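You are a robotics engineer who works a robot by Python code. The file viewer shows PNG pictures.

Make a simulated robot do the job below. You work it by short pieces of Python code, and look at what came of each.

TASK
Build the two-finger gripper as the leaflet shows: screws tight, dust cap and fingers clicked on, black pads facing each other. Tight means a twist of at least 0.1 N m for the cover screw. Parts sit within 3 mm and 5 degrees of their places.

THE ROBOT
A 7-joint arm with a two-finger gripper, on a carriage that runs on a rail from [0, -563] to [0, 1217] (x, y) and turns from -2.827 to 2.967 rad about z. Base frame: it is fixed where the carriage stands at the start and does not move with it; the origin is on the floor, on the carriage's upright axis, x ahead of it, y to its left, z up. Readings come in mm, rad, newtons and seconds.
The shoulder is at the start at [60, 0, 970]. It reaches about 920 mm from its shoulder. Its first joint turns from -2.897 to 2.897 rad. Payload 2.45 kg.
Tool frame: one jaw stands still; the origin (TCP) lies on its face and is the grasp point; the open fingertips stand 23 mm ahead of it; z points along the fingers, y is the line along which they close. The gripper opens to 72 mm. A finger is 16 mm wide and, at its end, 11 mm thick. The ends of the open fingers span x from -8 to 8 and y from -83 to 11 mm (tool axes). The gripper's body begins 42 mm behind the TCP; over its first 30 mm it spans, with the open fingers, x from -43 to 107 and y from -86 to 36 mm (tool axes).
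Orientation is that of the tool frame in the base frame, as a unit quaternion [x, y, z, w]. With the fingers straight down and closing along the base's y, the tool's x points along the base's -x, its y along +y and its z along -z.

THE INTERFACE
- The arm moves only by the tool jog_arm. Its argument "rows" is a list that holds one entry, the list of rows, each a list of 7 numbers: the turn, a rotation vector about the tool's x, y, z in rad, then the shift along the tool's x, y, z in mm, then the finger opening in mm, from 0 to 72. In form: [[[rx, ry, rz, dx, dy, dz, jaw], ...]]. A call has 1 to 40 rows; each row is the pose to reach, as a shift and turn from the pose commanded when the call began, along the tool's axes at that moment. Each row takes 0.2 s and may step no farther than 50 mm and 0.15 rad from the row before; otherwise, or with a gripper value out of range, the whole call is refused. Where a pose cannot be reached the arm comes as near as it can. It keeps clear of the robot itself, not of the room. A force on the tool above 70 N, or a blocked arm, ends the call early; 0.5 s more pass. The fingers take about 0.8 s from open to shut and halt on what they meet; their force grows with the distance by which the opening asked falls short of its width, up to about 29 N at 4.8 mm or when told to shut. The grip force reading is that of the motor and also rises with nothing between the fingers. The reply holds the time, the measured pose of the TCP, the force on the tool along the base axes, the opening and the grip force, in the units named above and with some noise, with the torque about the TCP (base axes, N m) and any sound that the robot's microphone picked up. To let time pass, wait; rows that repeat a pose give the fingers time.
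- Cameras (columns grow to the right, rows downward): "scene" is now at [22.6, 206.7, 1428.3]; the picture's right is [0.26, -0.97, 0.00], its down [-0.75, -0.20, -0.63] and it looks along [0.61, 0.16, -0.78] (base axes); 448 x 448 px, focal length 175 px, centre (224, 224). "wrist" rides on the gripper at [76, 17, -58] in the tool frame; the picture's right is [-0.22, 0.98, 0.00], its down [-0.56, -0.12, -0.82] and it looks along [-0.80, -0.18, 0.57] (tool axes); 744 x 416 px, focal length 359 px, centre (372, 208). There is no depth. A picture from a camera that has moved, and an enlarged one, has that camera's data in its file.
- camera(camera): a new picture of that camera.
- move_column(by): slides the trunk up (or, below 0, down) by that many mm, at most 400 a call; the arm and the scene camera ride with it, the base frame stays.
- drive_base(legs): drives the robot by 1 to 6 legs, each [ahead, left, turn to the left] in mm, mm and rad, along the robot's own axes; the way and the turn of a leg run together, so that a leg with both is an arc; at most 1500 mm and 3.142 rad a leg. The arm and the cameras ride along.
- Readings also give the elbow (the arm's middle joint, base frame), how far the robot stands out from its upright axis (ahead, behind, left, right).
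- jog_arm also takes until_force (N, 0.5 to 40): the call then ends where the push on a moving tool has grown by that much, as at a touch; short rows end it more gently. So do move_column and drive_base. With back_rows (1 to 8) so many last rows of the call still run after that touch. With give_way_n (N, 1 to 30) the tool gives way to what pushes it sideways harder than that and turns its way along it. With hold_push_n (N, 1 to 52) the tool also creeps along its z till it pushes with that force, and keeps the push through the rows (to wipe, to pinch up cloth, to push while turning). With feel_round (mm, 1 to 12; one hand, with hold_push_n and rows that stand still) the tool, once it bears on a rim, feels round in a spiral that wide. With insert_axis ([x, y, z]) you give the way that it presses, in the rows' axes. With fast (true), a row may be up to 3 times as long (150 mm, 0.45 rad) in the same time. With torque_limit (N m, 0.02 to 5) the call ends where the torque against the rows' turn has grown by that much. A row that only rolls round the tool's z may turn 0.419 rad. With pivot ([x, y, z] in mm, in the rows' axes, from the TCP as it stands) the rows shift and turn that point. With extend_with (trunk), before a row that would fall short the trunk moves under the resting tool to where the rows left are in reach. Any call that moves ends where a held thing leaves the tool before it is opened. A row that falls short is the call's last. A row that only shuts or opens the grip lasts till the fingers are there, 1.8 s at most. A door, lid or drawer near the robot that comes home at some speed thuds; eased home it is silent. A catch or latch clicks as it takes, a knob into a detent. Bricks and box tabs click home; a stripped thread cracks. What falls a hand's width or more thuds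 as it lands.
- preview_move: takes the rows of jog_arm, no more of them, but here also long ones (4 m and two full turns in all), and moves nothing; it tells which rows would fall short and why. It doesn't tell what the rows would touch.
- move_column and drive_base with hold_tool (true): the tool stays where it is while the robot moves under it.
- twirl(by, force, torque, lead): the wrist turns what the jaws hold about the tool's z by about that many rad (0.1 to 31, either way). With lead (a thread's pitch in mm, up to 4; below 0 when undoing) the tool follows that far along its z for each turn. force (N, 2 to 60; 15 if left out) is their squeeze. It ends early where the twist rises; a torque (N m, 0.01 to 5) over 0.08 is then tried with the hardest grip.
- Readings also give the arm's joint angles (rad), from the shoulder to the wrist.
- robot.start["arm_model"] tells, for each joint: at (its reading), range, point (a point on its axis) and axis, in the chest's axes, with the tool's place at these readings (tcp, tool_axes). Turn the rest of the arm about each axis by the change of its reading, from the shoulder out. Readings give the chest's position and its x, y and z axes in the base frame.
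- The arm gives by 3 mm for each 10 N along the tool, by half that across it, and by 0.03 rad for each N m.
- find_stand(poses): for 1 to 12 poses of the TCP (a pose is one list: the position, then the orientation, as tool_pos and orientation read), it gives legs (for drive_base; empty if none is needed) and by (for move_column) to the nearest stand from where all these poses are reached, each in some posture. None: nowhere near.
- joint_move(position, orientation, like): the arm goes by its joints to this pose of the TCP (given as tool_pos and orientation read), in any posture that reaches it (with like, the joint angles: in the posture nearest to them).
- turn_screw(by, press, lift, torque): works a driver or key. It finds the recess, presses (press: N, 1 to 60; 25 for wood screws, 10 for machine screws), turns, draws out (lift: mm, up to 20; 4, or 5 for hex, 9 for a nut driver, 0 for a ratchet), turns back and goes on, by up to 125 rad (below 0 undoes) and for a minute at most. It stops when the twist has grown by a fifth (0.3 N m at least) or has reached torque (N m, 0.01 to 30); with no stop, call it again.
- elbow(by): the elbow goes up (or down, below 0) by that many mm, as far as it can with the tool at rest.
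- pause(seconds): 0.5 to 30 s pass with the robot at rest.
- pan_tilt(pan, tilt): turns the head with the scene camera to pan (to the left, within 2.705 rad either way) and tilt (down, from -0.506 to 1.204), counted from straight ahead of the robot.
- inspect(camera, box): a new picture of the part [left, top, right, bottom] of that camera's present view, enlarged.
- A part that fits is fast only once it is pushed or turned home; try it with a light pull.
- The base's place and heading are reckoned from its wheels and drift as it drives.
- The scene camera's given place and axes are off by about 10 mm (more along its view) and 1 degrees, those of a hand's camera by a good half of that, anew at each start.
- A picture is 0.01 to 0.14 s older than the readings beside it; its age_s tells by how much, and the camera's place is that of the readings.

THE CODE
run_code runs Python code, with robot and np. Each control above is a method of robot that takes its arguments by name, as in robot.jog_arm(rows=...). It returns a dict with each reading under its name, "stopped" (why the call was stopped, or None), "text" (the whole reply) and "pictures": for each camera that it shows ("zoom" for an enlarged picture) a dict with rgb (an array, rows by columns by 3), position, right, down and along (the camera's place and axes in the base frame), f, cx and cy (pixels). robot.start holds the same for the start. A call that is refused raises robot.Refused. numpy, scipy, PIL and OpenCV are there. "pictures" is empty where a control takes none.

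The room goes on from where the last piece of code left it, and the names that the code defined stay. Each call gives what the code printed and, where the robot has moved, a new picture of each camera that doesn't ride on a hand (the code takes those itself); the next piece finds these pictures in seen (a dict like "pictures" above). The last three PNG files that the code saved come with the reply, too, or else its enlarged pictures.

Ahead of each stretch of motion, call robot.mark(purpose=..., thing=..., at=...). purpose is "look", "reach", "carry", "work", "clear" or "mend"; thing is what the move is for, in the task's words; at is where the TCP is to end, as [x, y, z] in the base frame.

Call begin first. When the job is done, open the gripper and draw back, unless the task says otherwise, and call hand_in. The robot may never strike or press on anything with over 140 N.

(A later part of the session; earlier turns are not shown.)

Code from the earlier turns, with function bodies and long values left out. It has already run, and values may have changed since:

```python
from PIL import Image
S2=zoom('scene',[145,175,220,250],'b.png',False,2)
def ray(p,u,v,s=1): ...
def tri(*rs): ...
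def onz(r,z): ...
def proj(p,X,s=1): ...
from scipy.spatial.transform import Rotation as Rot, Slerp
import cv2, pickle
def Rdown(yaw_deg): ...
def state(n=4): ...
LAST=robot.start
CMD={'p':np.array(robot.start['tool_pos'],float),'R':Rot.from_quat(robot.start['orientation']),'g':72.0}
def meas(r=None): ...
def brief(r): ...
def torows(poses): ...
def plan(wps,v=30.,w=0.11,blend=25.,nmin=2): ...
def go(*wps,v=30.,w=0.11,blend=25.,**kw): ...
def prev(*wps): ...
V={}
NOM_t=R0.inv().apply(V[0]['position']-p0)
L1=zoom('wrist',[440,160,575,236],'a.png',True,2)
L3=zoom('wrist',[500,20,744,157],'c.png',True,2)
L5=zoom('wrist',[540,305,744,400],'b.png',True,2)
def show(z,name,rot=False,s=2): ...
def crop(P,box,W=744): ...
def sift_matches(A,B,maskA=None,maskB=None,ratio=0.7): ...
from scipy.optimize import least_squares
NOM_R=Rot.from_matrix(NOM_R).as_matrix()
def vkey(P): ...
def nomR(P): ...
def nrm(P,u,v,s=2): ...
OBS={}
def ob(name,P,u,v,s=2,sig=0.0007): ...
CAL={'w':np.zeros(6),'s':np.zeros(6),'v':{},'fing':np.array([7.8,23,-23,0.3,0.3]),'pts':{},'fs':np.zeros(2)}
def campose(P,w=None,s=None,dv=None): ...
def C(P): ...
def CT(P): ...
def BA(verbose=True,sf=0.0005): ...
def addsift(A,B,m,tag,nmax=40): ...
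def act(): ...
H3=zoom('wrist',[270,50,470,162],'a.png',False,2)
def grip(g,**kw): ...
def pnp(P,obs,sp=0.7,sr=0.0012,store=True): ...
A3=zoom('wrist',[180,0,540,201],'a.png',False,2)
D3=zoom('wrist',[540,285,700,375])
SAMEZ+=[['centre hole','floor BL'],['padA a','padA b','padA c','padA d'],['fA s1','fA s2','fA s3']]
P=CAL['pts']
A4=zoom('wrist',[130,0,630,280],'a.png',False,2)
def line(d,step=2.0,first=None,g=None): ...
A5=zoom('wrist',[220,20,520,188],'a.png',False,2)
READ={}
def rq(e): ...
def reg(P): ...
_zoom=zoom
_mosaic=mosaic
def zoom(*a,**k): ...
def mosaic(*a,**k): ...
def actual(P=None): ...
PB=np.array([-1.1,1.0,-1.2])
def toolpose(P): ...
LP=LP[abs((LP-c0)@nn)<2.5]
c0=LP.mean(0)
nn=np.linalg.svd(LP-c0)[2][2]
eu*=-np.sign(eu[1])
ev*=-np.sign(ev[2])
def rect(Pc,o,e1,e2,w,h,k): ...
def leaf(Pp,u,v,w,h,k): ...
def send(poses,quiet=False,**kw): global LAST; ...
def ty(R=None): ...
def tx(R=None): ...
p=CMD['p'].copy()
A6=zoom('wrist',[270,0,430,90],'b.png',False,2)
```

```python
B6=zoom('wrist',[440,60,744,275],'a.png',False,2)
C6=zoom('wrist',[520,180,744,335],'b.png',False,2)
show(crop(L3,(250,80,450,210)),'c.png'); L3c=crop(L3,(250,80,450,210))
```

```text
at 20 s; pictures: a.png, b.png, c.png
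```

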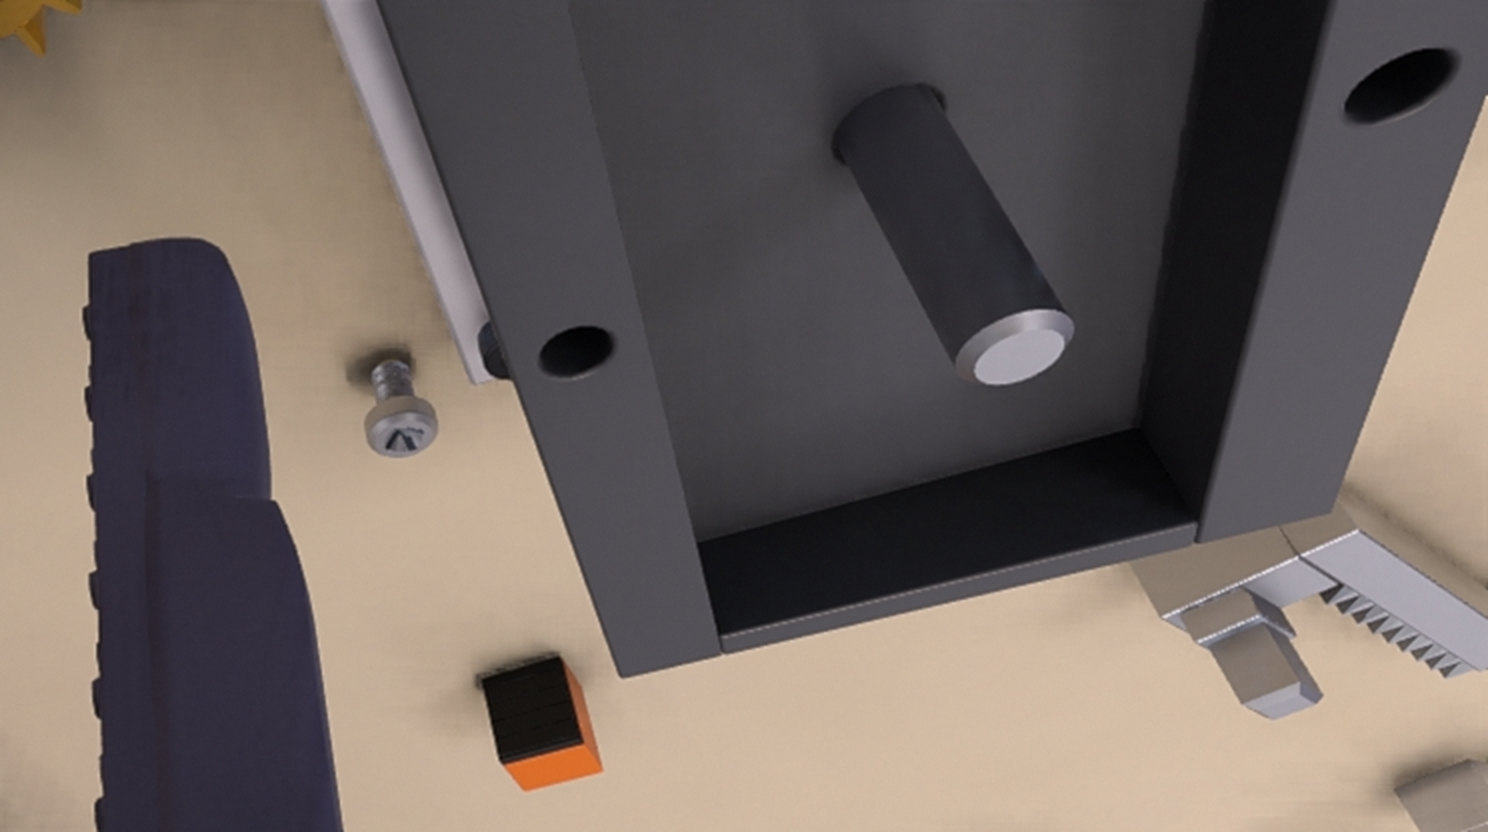

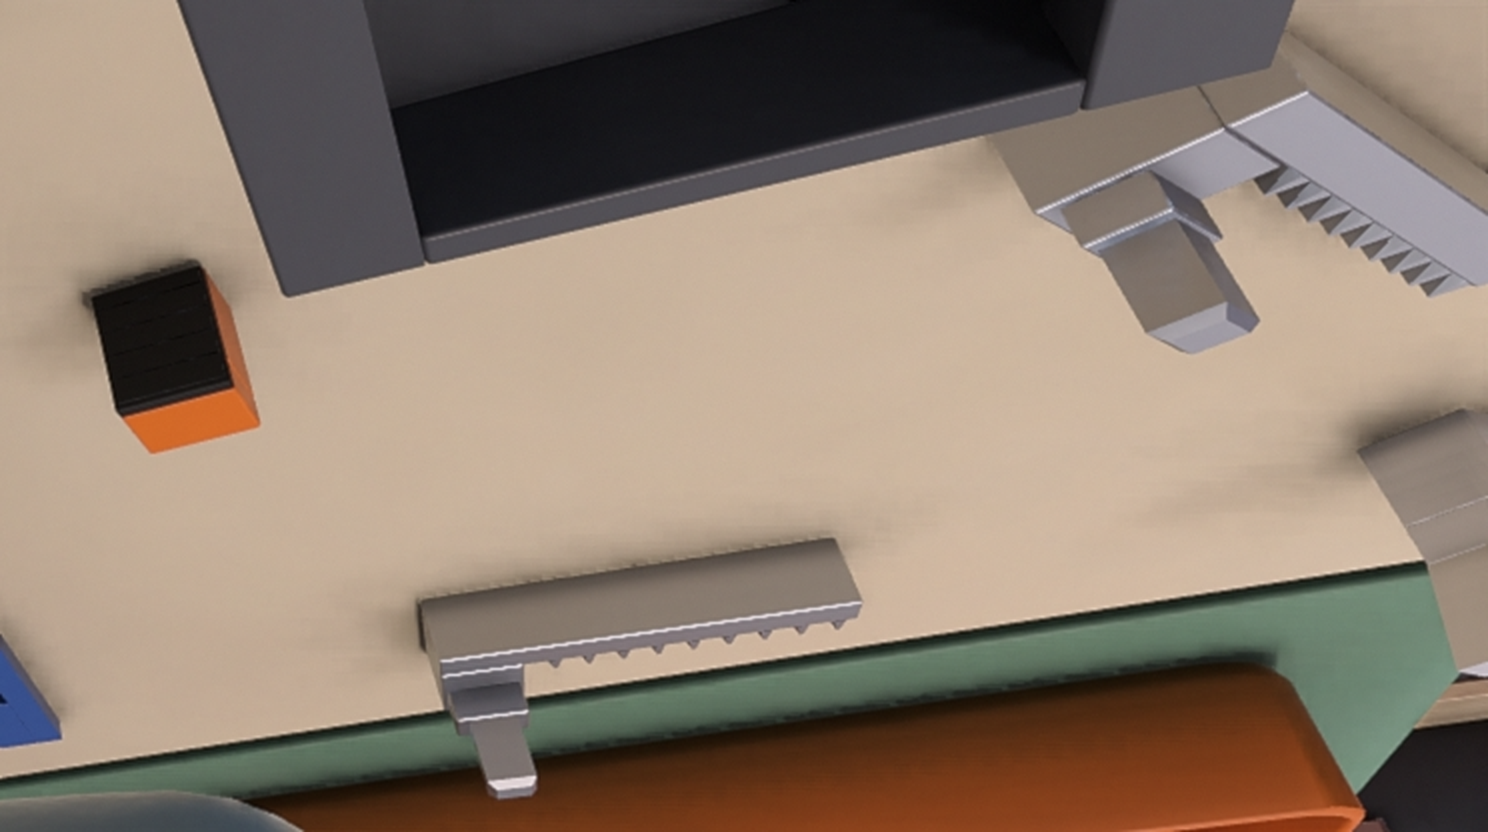

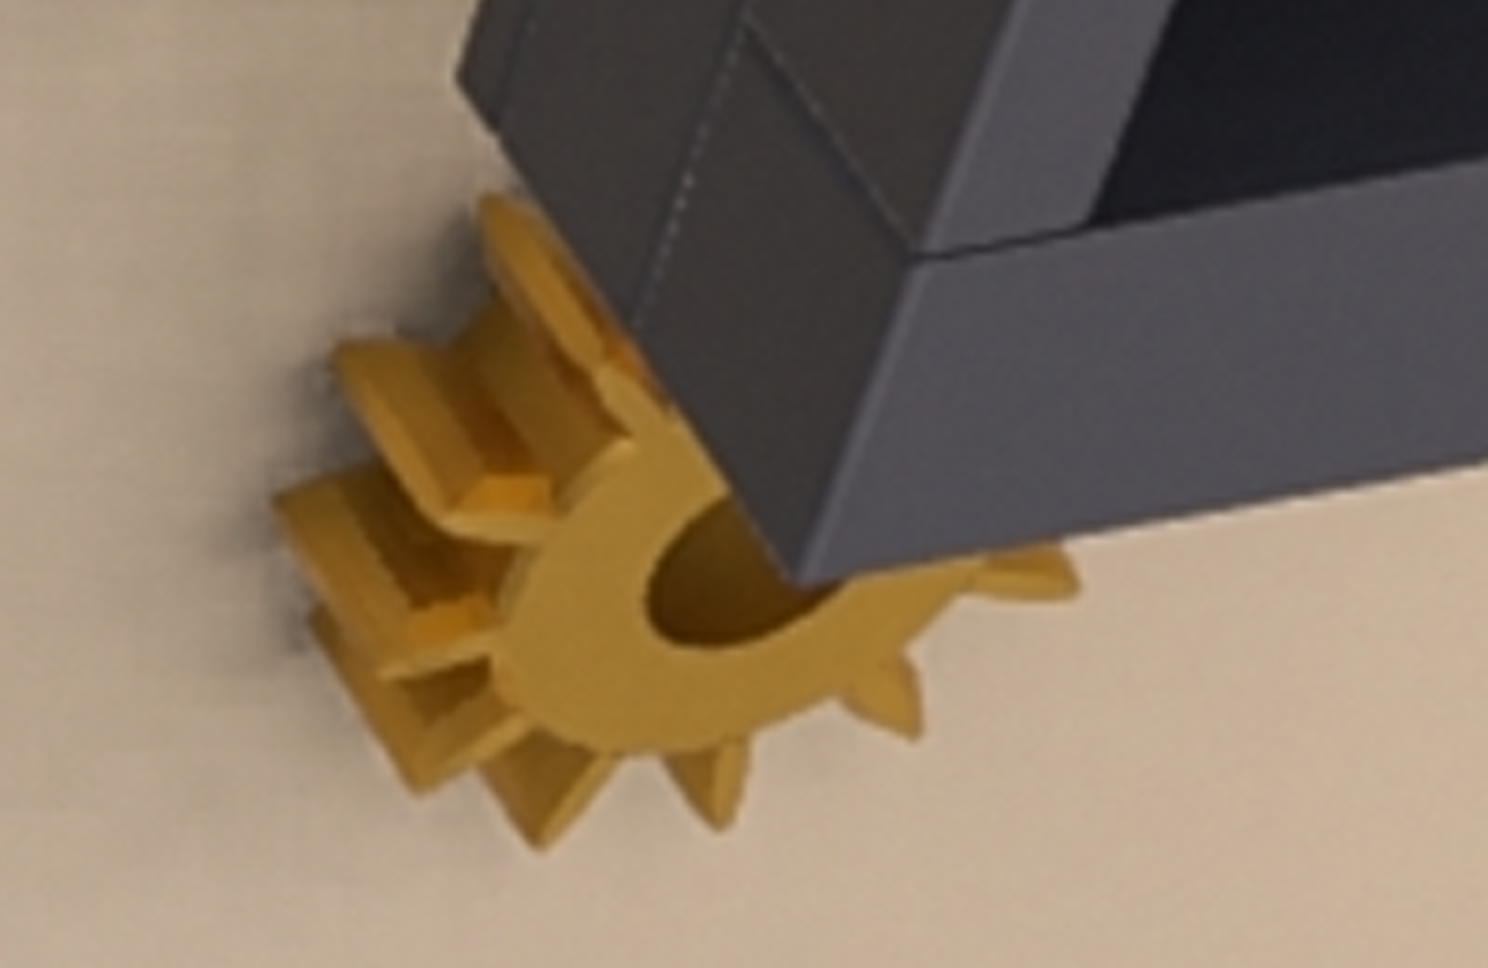

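```python
for o in [('back hole',B6,577,352),('front hole',B6,1401,86),('centre hole',B6,889,125),('house top BL',C6,286,297),('house top FL',C6,1272,64),('in BL',C6,420,238),('in FL',C6,1087,79),('padA c',C6,153,454),('padA b',C6,260,426),('padA a',C6,235,389),('pinion',A6,751.5,483),('pinion',L3c,760,563)]: ob(*o)
OBS.pop('padA a0');SAMEZ[2].remove('padA a0')
BA(False)
for k,v in CAL['v'].items(): print(np.array(k),v[:3],np.degrees(v[3:]))
for n in P:
    if n in CAL['err'] and n[:2] in('pa','ce','in','fl','ba','fr','pl','pi'): print(n,P[n],CAL['err'][n])
tips=[(693,189),(855,210),(986,306),(1046,445),(1025,583),(934,690),(803,740),(661,725),(535,647),(462,520),(465,378),(548,252)]
T=np.array([onz(ray(C(A6),*t,2),P['pinion'][2]) for t in tips]); c=T.mean(0); print(c,np.linalg.norm(T-c,axis=1),np.degrees(np.arctan2(*(T-c).T[[1,0]]))%30)
print('pin top',onz(ray(C(B6),1018,357,2),P['centre hole'][2]+28))
print('screw2',onz(ray(C(B6),403,438,2),P['screw1'][2]))
```

```text
w [ 5.09 -3.36 -2.59] [0.53 0.19 0.09] sd [0.27 0.25 0.45] [0.05 0.05 0.05]
s [-4.09 -9.78  5.37] [-0.03  0.89  0.63] fing [  7.61  23.09 -31.45   0.58   0.84] fs% [-0.02 -0.  ] median err 0.23341142860624525
[ 271.   273.8 1161.2] [ 0.12 -0.02 -0.08] [0.03 0.   0.01]
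[ 425.9  107.  1038.8] [-0.23  0.24 -0.01] [ 0.03 -0.03  0.01]
[530.7  70.2 889.4] [-0.01 -0.34 -0.03] [-0.02  0.07 -0.01]
[526.9  68.2 857. ] [ 0.21  0.2  -0.32] [-0.   -0.    0.01]
[498.6 329.  943.6] [-0.13 -0.28  0.64] [-0.03 -0.05 -0.02]
[500.5 327.5 904.4] [-0.04  0.11 -0.44] [-0.    0.01  0.02]
[603.8 210.6 894.3] [0.1  0.1  0.23] [-0.01  0.02 -0.  ]
pin top [603.45  45.4  785.23] [1.2  0.32 0.58 0.17]
centre hole [575.26 306.8  791.55] [0.86 0.13 0.57 0.53 0.83]
front hole [545.23 306.79 805.53] [0.46 0.56 0.35 0.47]
plate FR bottom [530.67 242.4  740.16] [2.21 0.44]
plate FL bottom [531.18 372.07 740.16] [1.63 0.44]
back hole [605.27 306.88 805.54] [0.21 0.42 0.24 0.22]
pin hole [602.8   45.58 759.69] [0.36 0.61 1.11 0.89]
in FR [551.44 249.95 805.52] [0.38 0.52 0.3 ]
in BR [599.02 249.72 805.56] [0.83 0.55 2.17]
in BL [599.25 364.1  805.47] [0.61 0.51 0.62 0.55]
floor BL [599.8  364.16 791.56] [0.62 1.18 0.35]
padA a [624.46 473.9  760.96] [0.65 1.89 0.73]
padA b [622.96 488.01 760.91] [0.39 0.93 1.09]
padA c [639.49 489.64 760.95] [0.35 0.5  0.48]
padA d [640.86 475.29 760.93] [0.24 0.82]
in FL [551.39 364.11 805.52] [0.53 0.3  0.79]
pinion [653.24 275.74 752.39] [0.27 0.54]
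[653.26 275.81 752.39] [13.63 13.56 13.59 13.64 13.66 13.64 13.68 13.66 13.69 13.66 13.59 13.63] [10.34 10.65 10.42 10.32 10.75 10.3  10.41 10.72 10.22  9.9  10.4  10.11]
pin top [575.24 307.27 819.55]
screw2 [632.05 372.99 754.02]
at 20 s; pictures: none, as the robot has not moved
```

```python
OFF=np.array([-0.1,-0.9,-0.4])   # actual minus commanded, usual value
R=Rdown(85.4); c=np.array([653.25,275.8,768.5]); tgt=c+14.1*ty(R)-OFF
robot.mark(purpose='reach',thing='pinion',at=tgt.tolist())
go((tgt+[0,0,25]+1.0*ty(R),R,36),(tgt,R,36),v=20,blend=8)
act()
A7=zoom('wrist',[200,40,480,197],'a.png',False,2)
grip(0)
B7=zoom('wrist',[200,40,480,197],'b.png',False,2)
```

```text
t 21.5 pos [639.7 276.5 769.3] cmd [639.3  277.83 768.9 ] rot err [-0.16  0.17 -0.02] F [-0.4, 0.2, -0.7] M [0.01, 0.01, -0.02] gap 36.5 gf 0.0 stop None
    joint angles: [-0.307, 1.079, 0.272, 1.225, -0.588, 1.028, -1.124] | joints allow a turn about the tool's z of: [5.411, -2.094]
actual [640.2  275.97 769.06] off [ 0.91 -1.86  0.16] rot [-0.13  0.16  0.01]
t 22.2 pos [639.8 276.6 769.2] cmd [639.3  277.83 768.9 ] rot err [-0.16  0.01 -0.02] F [0.4, -0.7, 0.2] M [0.0, -0.01, -0.01] gap 25.5 gf 28.8 stop None
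    mean force: [-0.01, -0.09, -0.13] | joint angles: [-0.307, 1.079, 0.272, 1.225, -0.588, 1.028, -1.122] | joints allow a turn about the tool's z of: [5.411, -2.094]
at 22 s; pictures: scene, a.png, b.png
```

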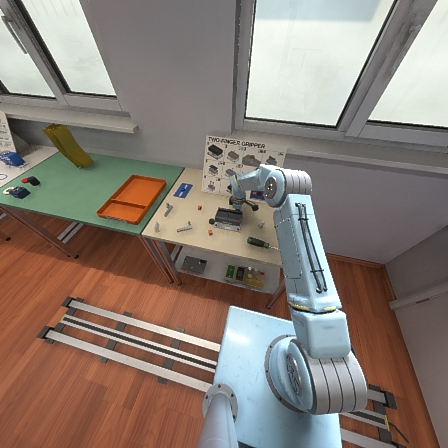

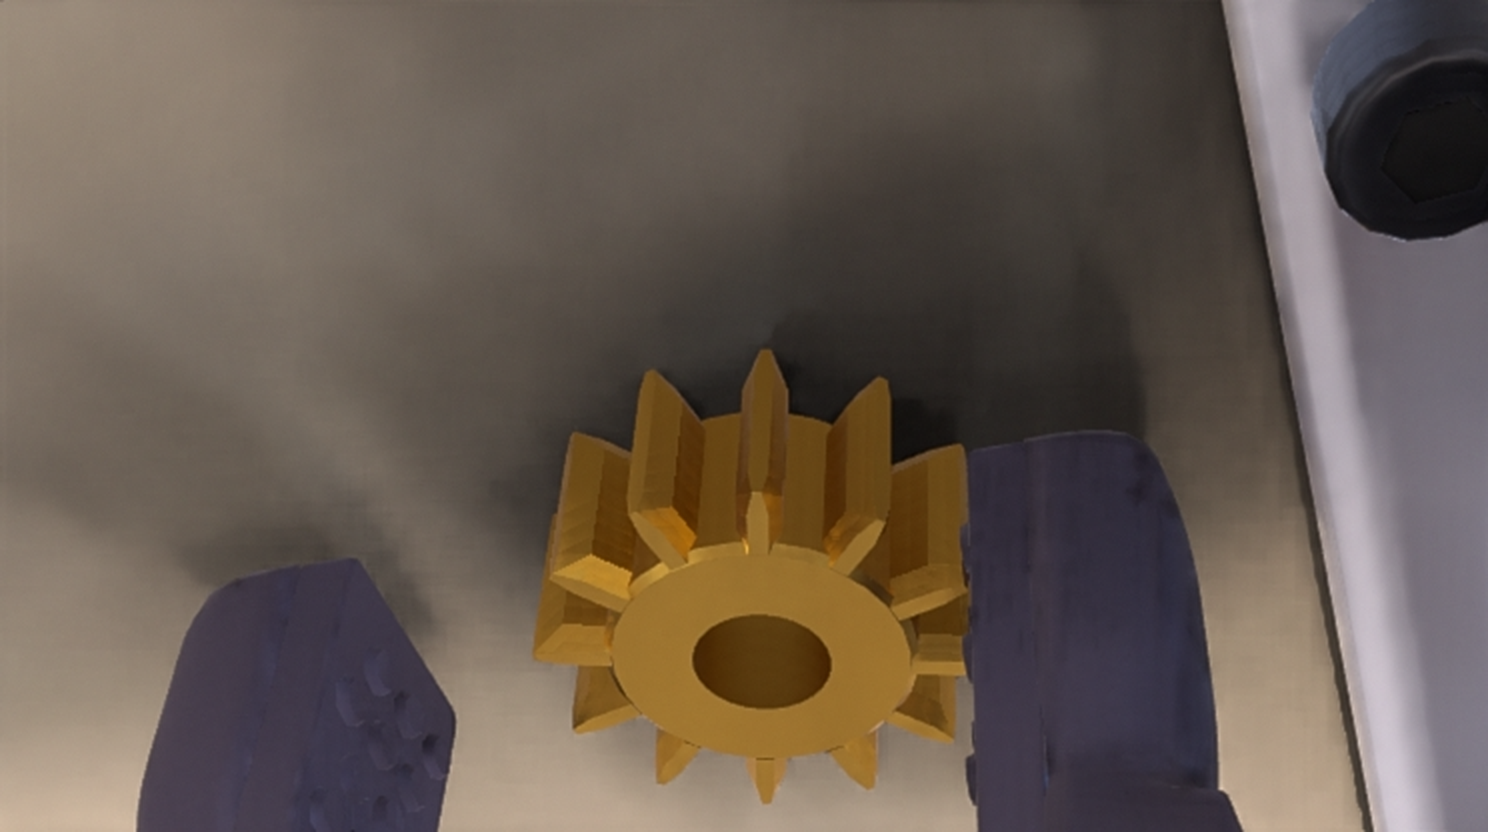

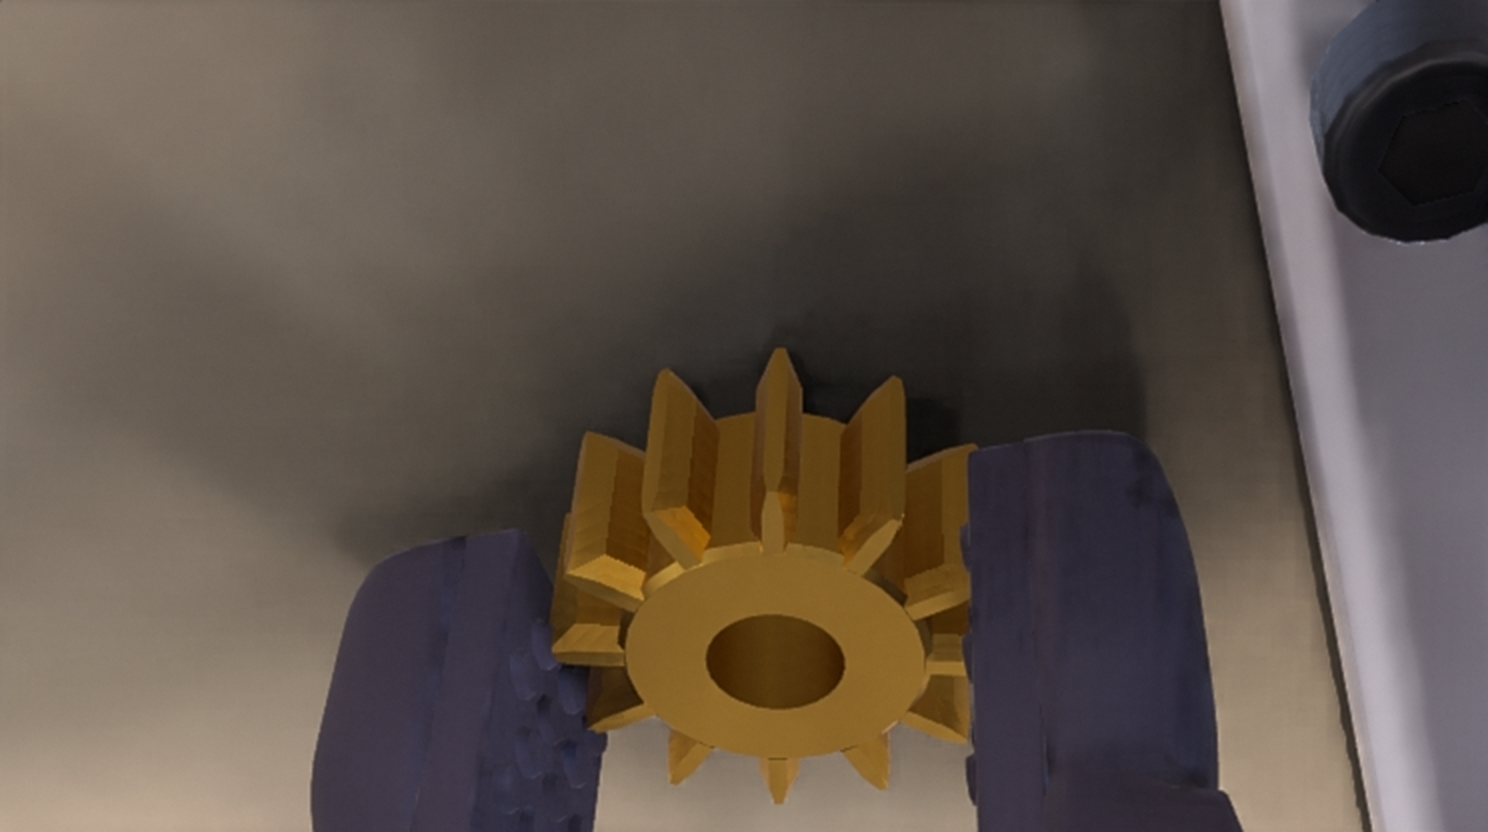

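```python
FL=np.array([-1,1,-1.])
def CH(Pp):
    d=CT(Pp)
    for k in ('position','right','down','along'): d[k]=d[k]*FL
    return d
def fit(obs,x0,frame=C,zprior=None,tilt=0.05,yprior=None,pr=True):
    """obs: (model point, picture,u,v[,s]); x0: x,y,z,yaw"""
    L=[(np.array(o[0],float),frame(o[1]),np.array(o[2:4],float),o[4] if len(o)>4 else 2) for o in obs]
    def f(x):
        R=Rot.from_euler('zxy',x[3:],degrees=True); r=[(proj(c,x[:3]+R.apply(m),s)-uv)/(c['f']*s)/0.001 for m,c,uv,s in L]
        r.append(x[4:]/tilt)
        if zprior: r.append([(x[2]-zprior[0])/zprior[1]])
        if yprior: r.append([(x[1]-yprior[0])/yprior[1]])
        return np.concatenate(r)
    s=least_squares(f,np.r_[x0,0,0].astype(float)); sd=np.sqrt(np.diag(np.linalg.pinv(s.jac.T@s.jac)))
    if pr: print('fit',s.x,'sd',sd,'res',np.linalg.norm(s.fun[:2*len(L)].reshape(-1,2),axis=1))
    return s.x
def tooth(a,z=0,r=13.63): return [r*np.cos(np.radians(a)),r*np.sin(np.radians(a)),z]
ob7=[([0,0,0],B7,776,664),(tooth(165),B7,773,492),(tooth(195),B7,648,512),(tooth(225),B7,567,574),(tooth(255),B7,553,656),(tooth(285),B7,589,730),(tooth(315),B7,674,784),(tooth(345),B7,779,803),(tooth(15),B7,885,789),(tooth(45),B7,966,741),(tooth(135),B7,896,521)]
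x=fit(ob7,[0,-13,-16,0],CH,tilt=1); x=fit(ob7,[0,-13,-16,0],CH,zprior=(-16.6,0.4),tilt=0.5); pinion_h=x
robot.mark(purpose='carry',thing='pinion',at=[572,319,820])
R=Rdown(15); tgt=np.array([575.25,307.0,819.6+12.2+4])-Rot.from_euler('z',15,degrees=True).apply(x[:3])-OFF; print(tgt)
p=CMD['p'].copy()
go((p+[2,0,60],None,0),([636,282,868],Rdown(70),0),(tgt+[0,0,16],R,0),(tgt,R,0),blend=12)
act()
A8=zoom('wrist',[130,0,630,280],'a.png',False,2)
B8=zoom('wrist',[200,40,480,197],'b.png',False,2)
```

```text
fit [  0.99 -12.91 -17.14   0.09   0.26  -0.43] sd [0.33 0.12 0.33 0.2  0.35 0.33] res [0.81 0.32 0.67 0.56 2.08 0.88 0.69 0.6  0.49 0.6  0.26]
fit [  0.75 -12.83 -16.91   0.06   0.22  -0.23] sd [0.25 0.1  0.24 0.19 0.3  0.27] res [0.82 0.19 0.61 0.54 2.38 0.7  0.62 0.6  0.33 0.35 0.6 ]
[571.3  320.1  853.11]
t 25.8 pos [571.5 318.8 852.6] cmd [571.3  320.1  853.11] rot err [-0.11 -0.01  0.06] F [0.2, 0.6, -1.1] M [0.02, 0.0, -0.01] gap 25.5 gf 29.2 stop None
    joint angles: [-0.553, 0.843, 0.009, 1.419, -0.288, 1.026, 0.03] | joints allow a turn about the tool's z of: [4.712, -3.491]
actual [571.43 318.22 852.66] off [ 0.13 -1.87 -0.45] rot [-0.1  -0.05  0.14]
at 26 s; pictures: scene, a.png, b.png
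```

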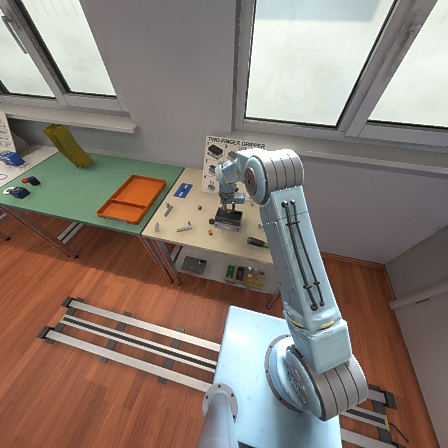

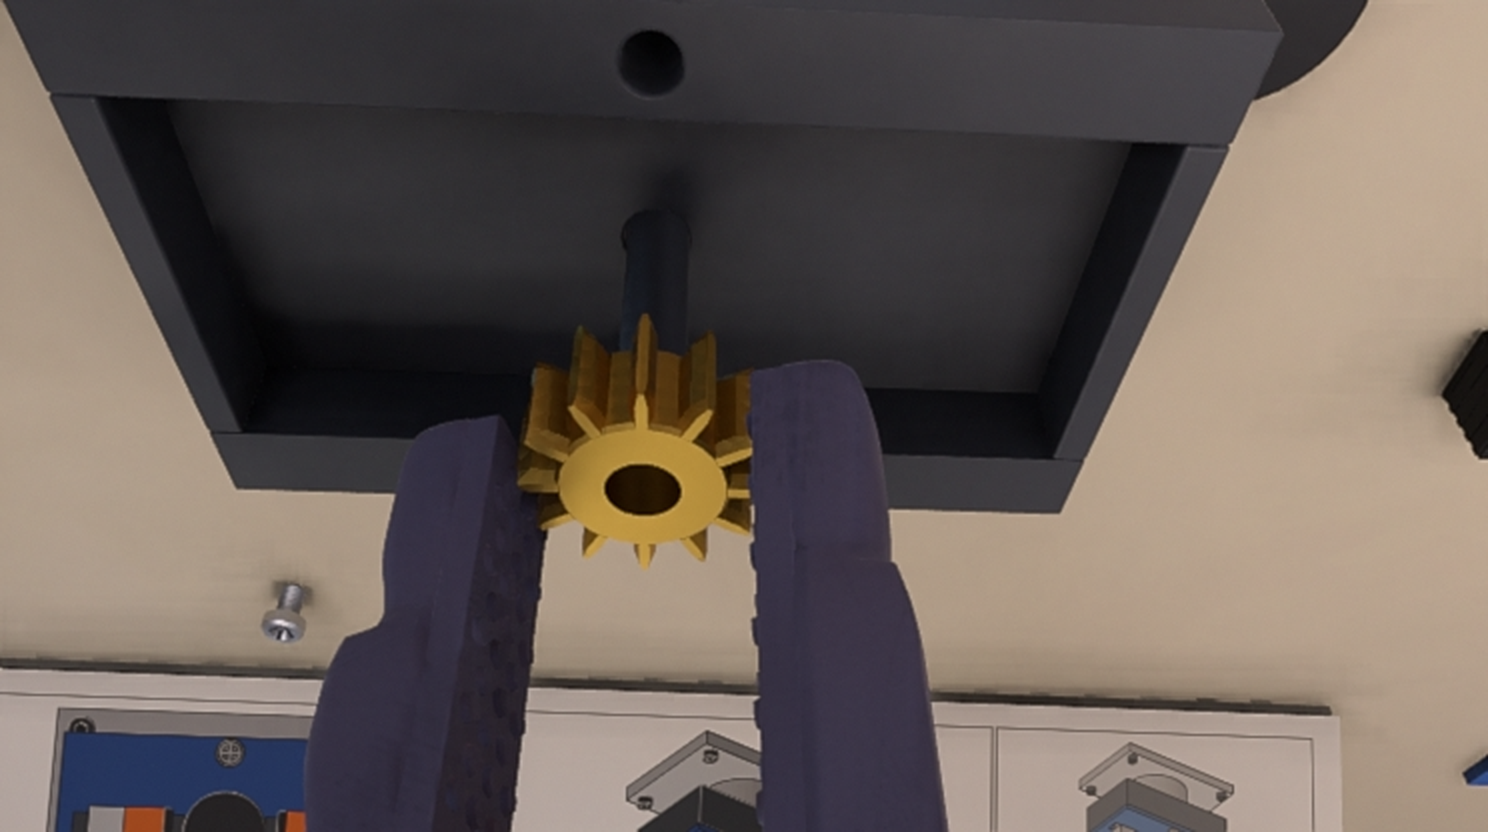

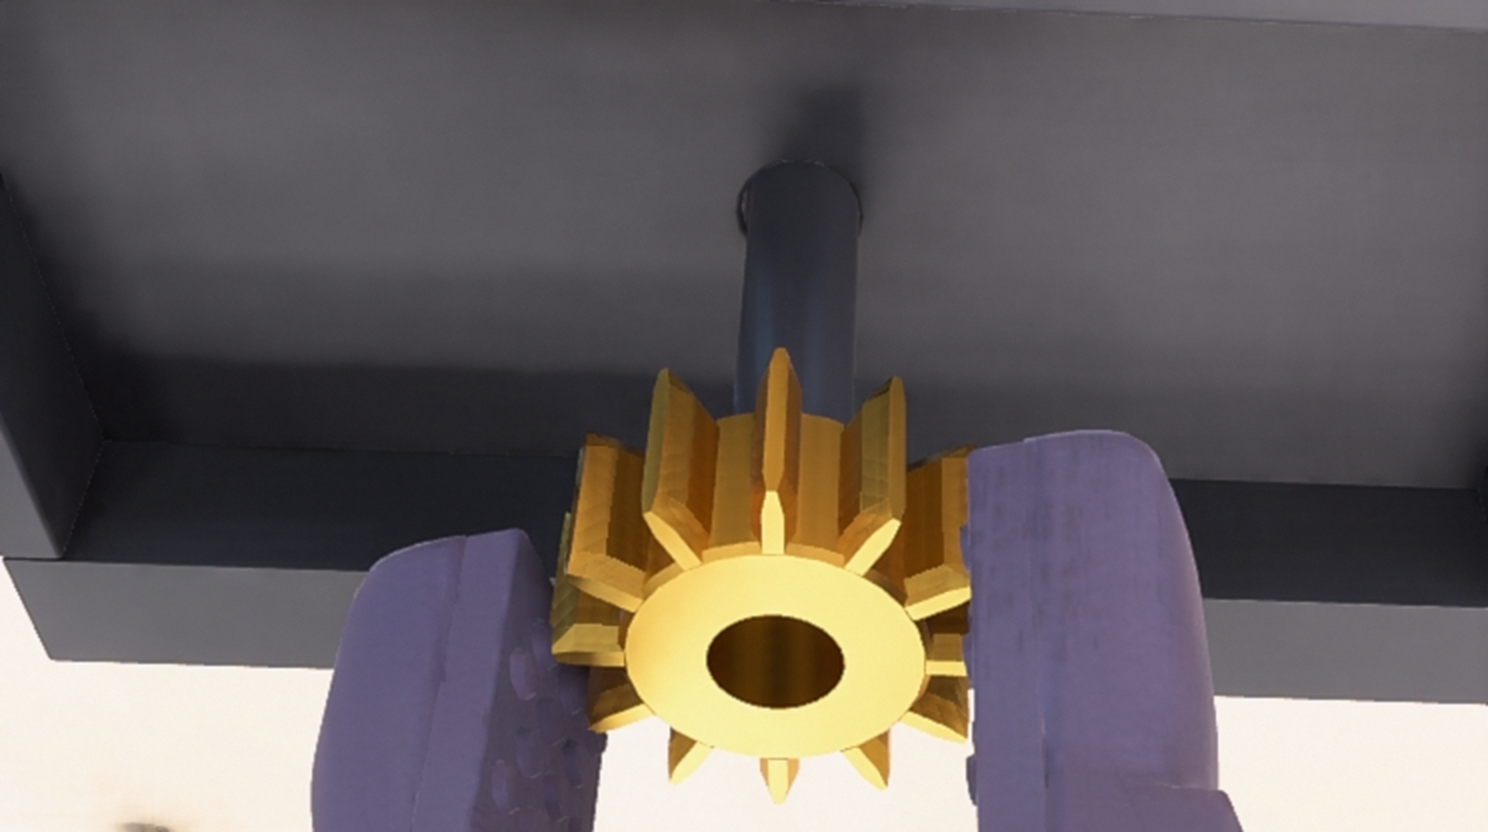

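```python
o8=[('front hole',A8,651,64),('house top FL',A8,1284,32),('house top BR',A8,236,489),('house top BL',A8,1060,513),('in FR',A8,96,96),('in BR',A8,243,432),('in BL',A8,1056,459),('in FL',A8,1187,145),('floor BL',A8,1038,393),('centre hole',B8,800,211),('screw1',A8,283,633)]
p,R=pnp(A8,o8,sp=1.0)
def hand(p,R,h): return p+R.apply(np.array(h)*FL)
b=hand(p,R,pinion_h[:3]+[0,0,-12.2]); d=np.array([575.25,307.15,819.6])-b; print(b,d)
if np.linalg.norm(d[:2])<2.5:
    r=send(line([0,0,-34],2.0,first=[d[0],d[1],-1]),until_force=5)
    act()
    A9=zoom('wrist',[130,0,630,280],'a.png',False,2)
```

```text
pnp dv [ 0.11  0.9  -0.51] [-0.03 -0.05  0.03] res [-0.   -1.14 -1.08 -2.7   0.82 -0.1   0.87  1.14  1.12  1.62 -0.65 -0.23 -1.78 -0.08  2.02  0.39 -1.25  1.34  0.09  1.13 -1.13 -0.73]
[575.67 306.87 823.08] [-0.42  0.28 -3.48]
t 29.7 pos [569.3 319.7 822.2] cmd [570.88 320.38 818.11] rot err [-0.11 -0.01  0.17] F [0.5, -0.2, 4.9] M [-0.02, 0.04, 0.0] gap 25.5 gf 29.5 stop None
    joint angles: [-0.555, 0.89, 0.01, 1.435, -0.269, 0.953, 0.054] | joints allow a turn about the tool's z of: [4.712, -3.491]
actual [569.47 319.78 821.56] off [-1.41 -0.6   3.45] rot [-0.11 -0.09  0.24]
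at 30 s; pictures: scene, a.png
```

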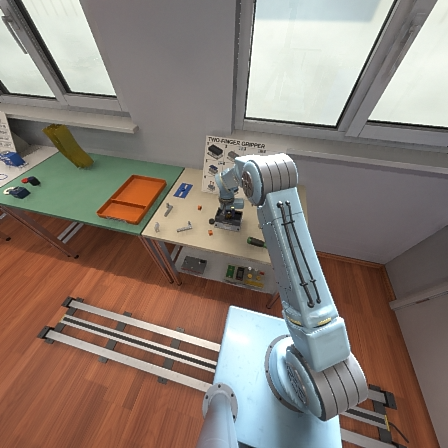

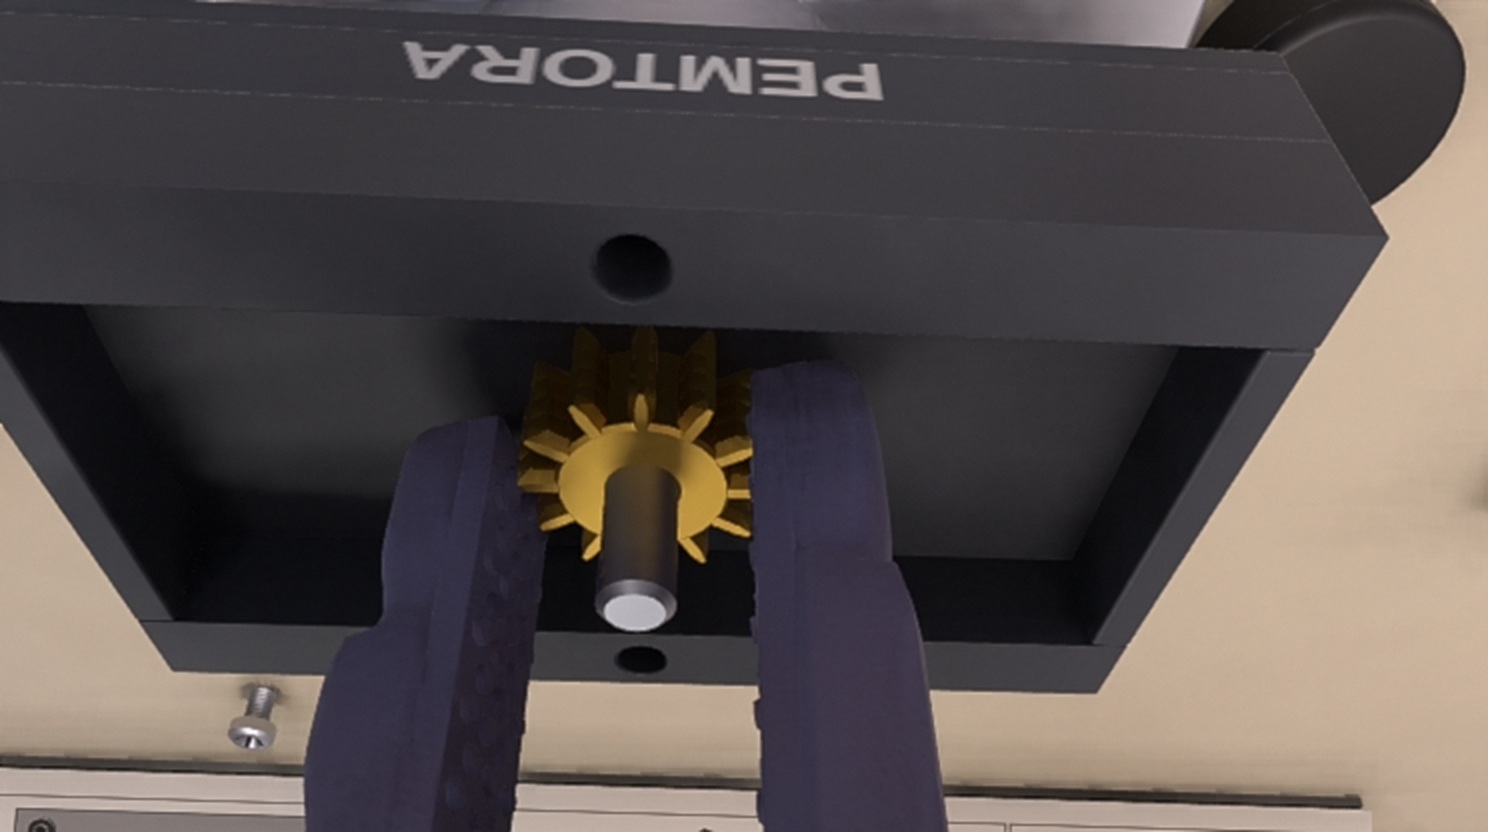

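```python
o9=[('front hole',A9,632,269),('back hole',A9,641,660),('house top FL',A9,1389,236),('house top BR',A9,172,670),('house top BL',A9,1097,693),('in BR',A9,169,620),('in BL',A9,1092,645),('in FL',A9,1262,348),('floor BL',A9,1073,560),('screw1',A9,251,741)]
p,R=pnp(A9,o9,sp=1.0); print(hand(p,R,pinion_h[:3]+[0,0,-12.2]))
for o in o8+o9: ob(*o)
s=C(S2);c=C(C6)
print('A post',tri(ray(s,526,557,2),ray(c,1208,336,2)))
print('A bar post-end outer top',tri(ray(s,564,627,2),ray(c,1308,92,2)))
print('B post',tri(ray(s,265,336,2),ray(c,513,792,2)))
print('B bar post-end outer top',tri(ray(s,331,367,2),ray(c,441,661,2)),'free end',tri(ray(s,245,485,2),ray(c,861,602,2)))
for uv in [(564,627),(379,668),(331,367),(245,485)]: print(onz(ray(s,*uv,2),753.2))
print('cover',[onz(ray(s,*uv,2),744.2) for uv in [(446,93),(574,117),(475,274),(338,247)]])
print('fingerB',[onz(ray(s,*uv,2),740.2) for uv in [(137,689),(175,675)]], onz(ray(s,139,570,2),797))
```

```text
pnp dv [ 1.02 -0.07 -0.79] [ 0.   -0.03 -0.02] res [-1.69 -1.35 -0.11 -0.3  -1.43 -2.08 -0.15  1.45 -0.49  0.94  4.05  0.23 -0.53 -0.34  4.    1.93 -3.12  1.35 -1.64 -1.13]
[574.64 307.48 791.69]
A post (array([510.87, 491.78, 773.5 ]), [0.36, 0.36])
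A bar post-end outer top (array([494.92, 472.43, 753.16]), [0.61, 0.61])
B post (array([603.38, 651.38, 773.68]), [0.57, 0.57])
B bar post-end outer top (array([609.44, 627.07, 753.52]), [0.07, 0.07]) free end (array([534.94, 633.94, 752.6 ]), [0.43, 0.43])
[494.29 471.92 753.2 ]
[456.26 536.96 753.2 ]
[609.63 627.23 753.2 ]
[533.98 633.21 753.2 ]
cover [array([817.94, 658.93, 744.2 ]), array([815.86, 587.49, 744.2 ]), array([692.47, 592.29, 744.2 ]), array([694.07, 663.9 , 744.2 ])]
fingerB [array([430.58, 634.77, 740.2 ]), array([440.86, 623.05, 740.2 ])] [449.64 625.55 797.  ]
at 30 s; pictures: none, as the robot has not moved
```

```python
robot.mark(purpose='clear',thing='pinion',at=[570,321,862])
send([(CMD['p']+0.8*ty()+[0,0,2],CMD['R'],34)])
R=Rdown(30.3); tgt=np.array([510.9,491.8,815])+6*ty(R)-OFF
robot.mark(purpose='reach',thing='first rack',at=[tgt[0],tgt[1],784])
p=CMD['p'].copy()
go((p+[0,0,42]+ty(),None,34),(tgt+[0,0,45],R,24),(tgt,R,24),blend=15)
act()
V[5]=mosaic(); show(V[5],'a.png',s=2/3)
A10=zoom('wrist',[270,0,620,196],'b.png',False,2)
```

```text
t 30.3 pos [568.7 320.4 820.9] cmd [570.67 321.15 820.11] rot err [-0.11 -0.01  0.17] F [-0.1, 0.6, 0.0] M [-0.01, -0.02, -0.02] gap 33.4 gf 0.0 stop None
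    joint angles: [-0.557, 0.892, 0.01, 1.433, -0.269, 0.951, 0.056] | joints allow a turn about the tool's z of: [4.712, -3.491]
t 33.2 pos [507.1 496.4 816.6] cmd [507.97 497.88 815.4 ] rot err [-0.14  0.08  0.08] F [-0.7, 0.0, -0.9] M [0.0, -0.02, -0.02] gap 24.5 gf 0.0 stop None
    joint angles: [-0.812, 1.061, 0.058, 1.063, -0.387, 1.199, 0.009] | joints allow a turn about the tool's z of: [4.363, -3.316]
actual [507.52 496.26 815.76] off [-0.45 -1.62  0.36] rot [-0.02  0.09  0.13]
at 33 s; pictures: scene, a.png, b.png
```

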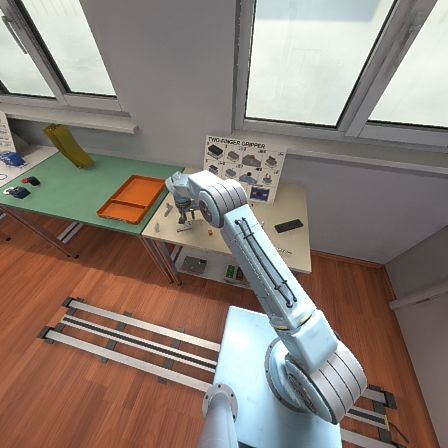

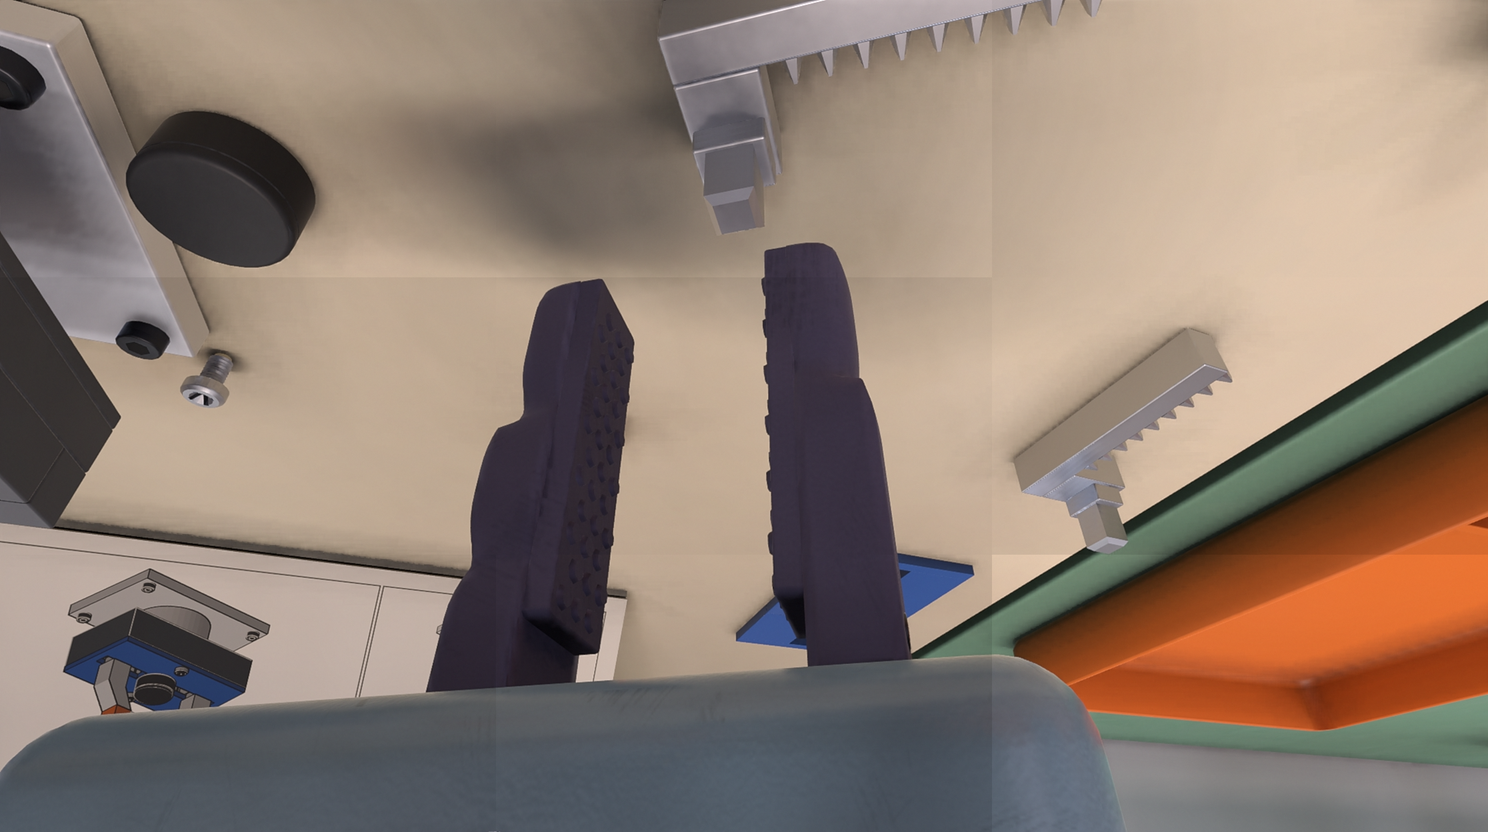

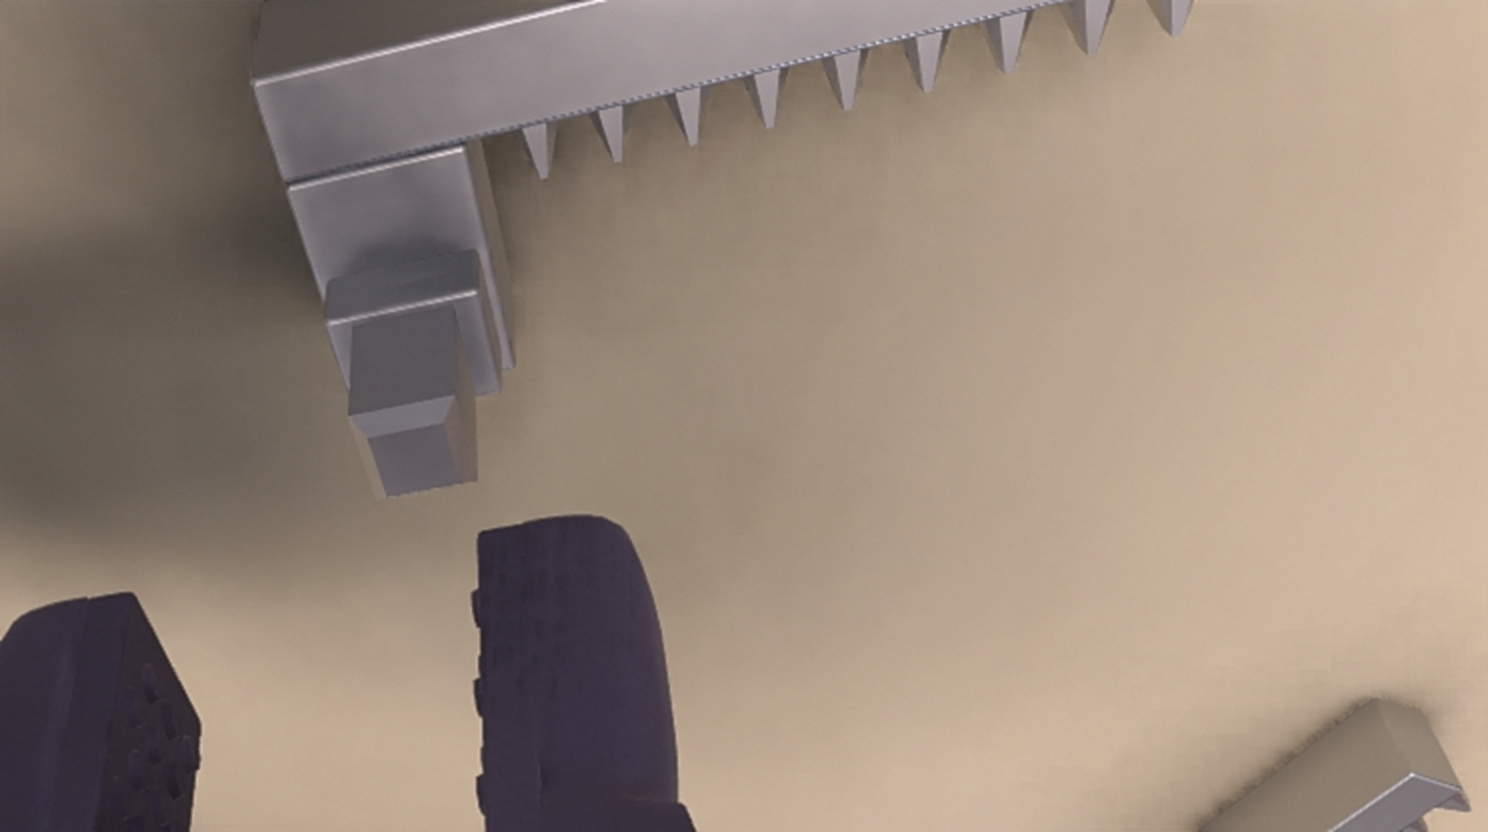

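```python
B10=zoom('wrist',[0,45,300,213],'a.png',False,2)
C10=zoom('wrist',[440,155,680,300],'b.png',False,2)
a=C(A10); c=C(C6)
Ry=Rot.from_euler('z',-30.3,degrees=True); o=np.array([510.9,491.8,740.2])
for n,u,w in [('post top',(412,459),(1208,336)),('bar outer',(253,81),(1308,92)),('bar inner',(286,183),(1226,129)),('step c',(327,323),(1172,208)),('stud c',(349,415),(1226,301)),('block inner',(465,148),(1280,167))]:
    X,e=tri(ray(a,*u,2),ray(c,*w,2)); print(n,X,e,Ry.apply(X-o))
for u in [(253,81),(600,1),(286,183),(465,146),(501,391),(544,179),(618,162),(694,145),(770,127),(848,110),(927,92),(1008,73),(1091,55),(1175,36)]: print(u,Ry.apply(onz(ray(a,*u,2),753.2)-o))
```

```text
post top [511.02 491.25 773.73] [0.37, 0.37] [-0.17 -0.53 33.53]
bar outer [494.89 472.81 753.26] [0.36, 0.36] [-23.4   -8.32  13.06]
bar inner [502.43 477.32 753.33] [0.39, 0.39] [-14.62  -8.23  13.13]
step c [510.   483.07 759.63] [0.22, 0.22] [-5.18 -7.08 19.43]
stud c [509.44 485.32 772.24] [0.33, 0.33] [-4.54 -4.86 32.04]
block inner [494.77 490.69 753.45] [0.32, 0.32] [-14.48   7.18  13.25]
(253, 81) [-23.77  -8.33  13.  ]
(600, 1) [-23.84  19.58  13.  ]
(286, 183) [-15.    -8.25  13.  ]
(465, 146) [-14.87   7.18  13.  ]
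(501, 391) [ 9.46  5.77 13.  ]
(544, 179) [-10.63  13.13  13.  ]
(618, 162) [-10.76  19.41  13.  ]
(694, 145) [-10.85  25.74  13.  ]
(770, 127) [-11.03  31.96  13.  ]
(848, 110) [-11.08  38.21  13.  ]
(927, 92) [-11.2   44.43  13.  ]
(1008, 73) [-11.37  50.69  13.  ]
(1091, 55) [-11.41  56.99  13.  ]
(1175, 36) [-11.52  63.23  13.  ]
at 33 s; pictures: a.png, b.png
```

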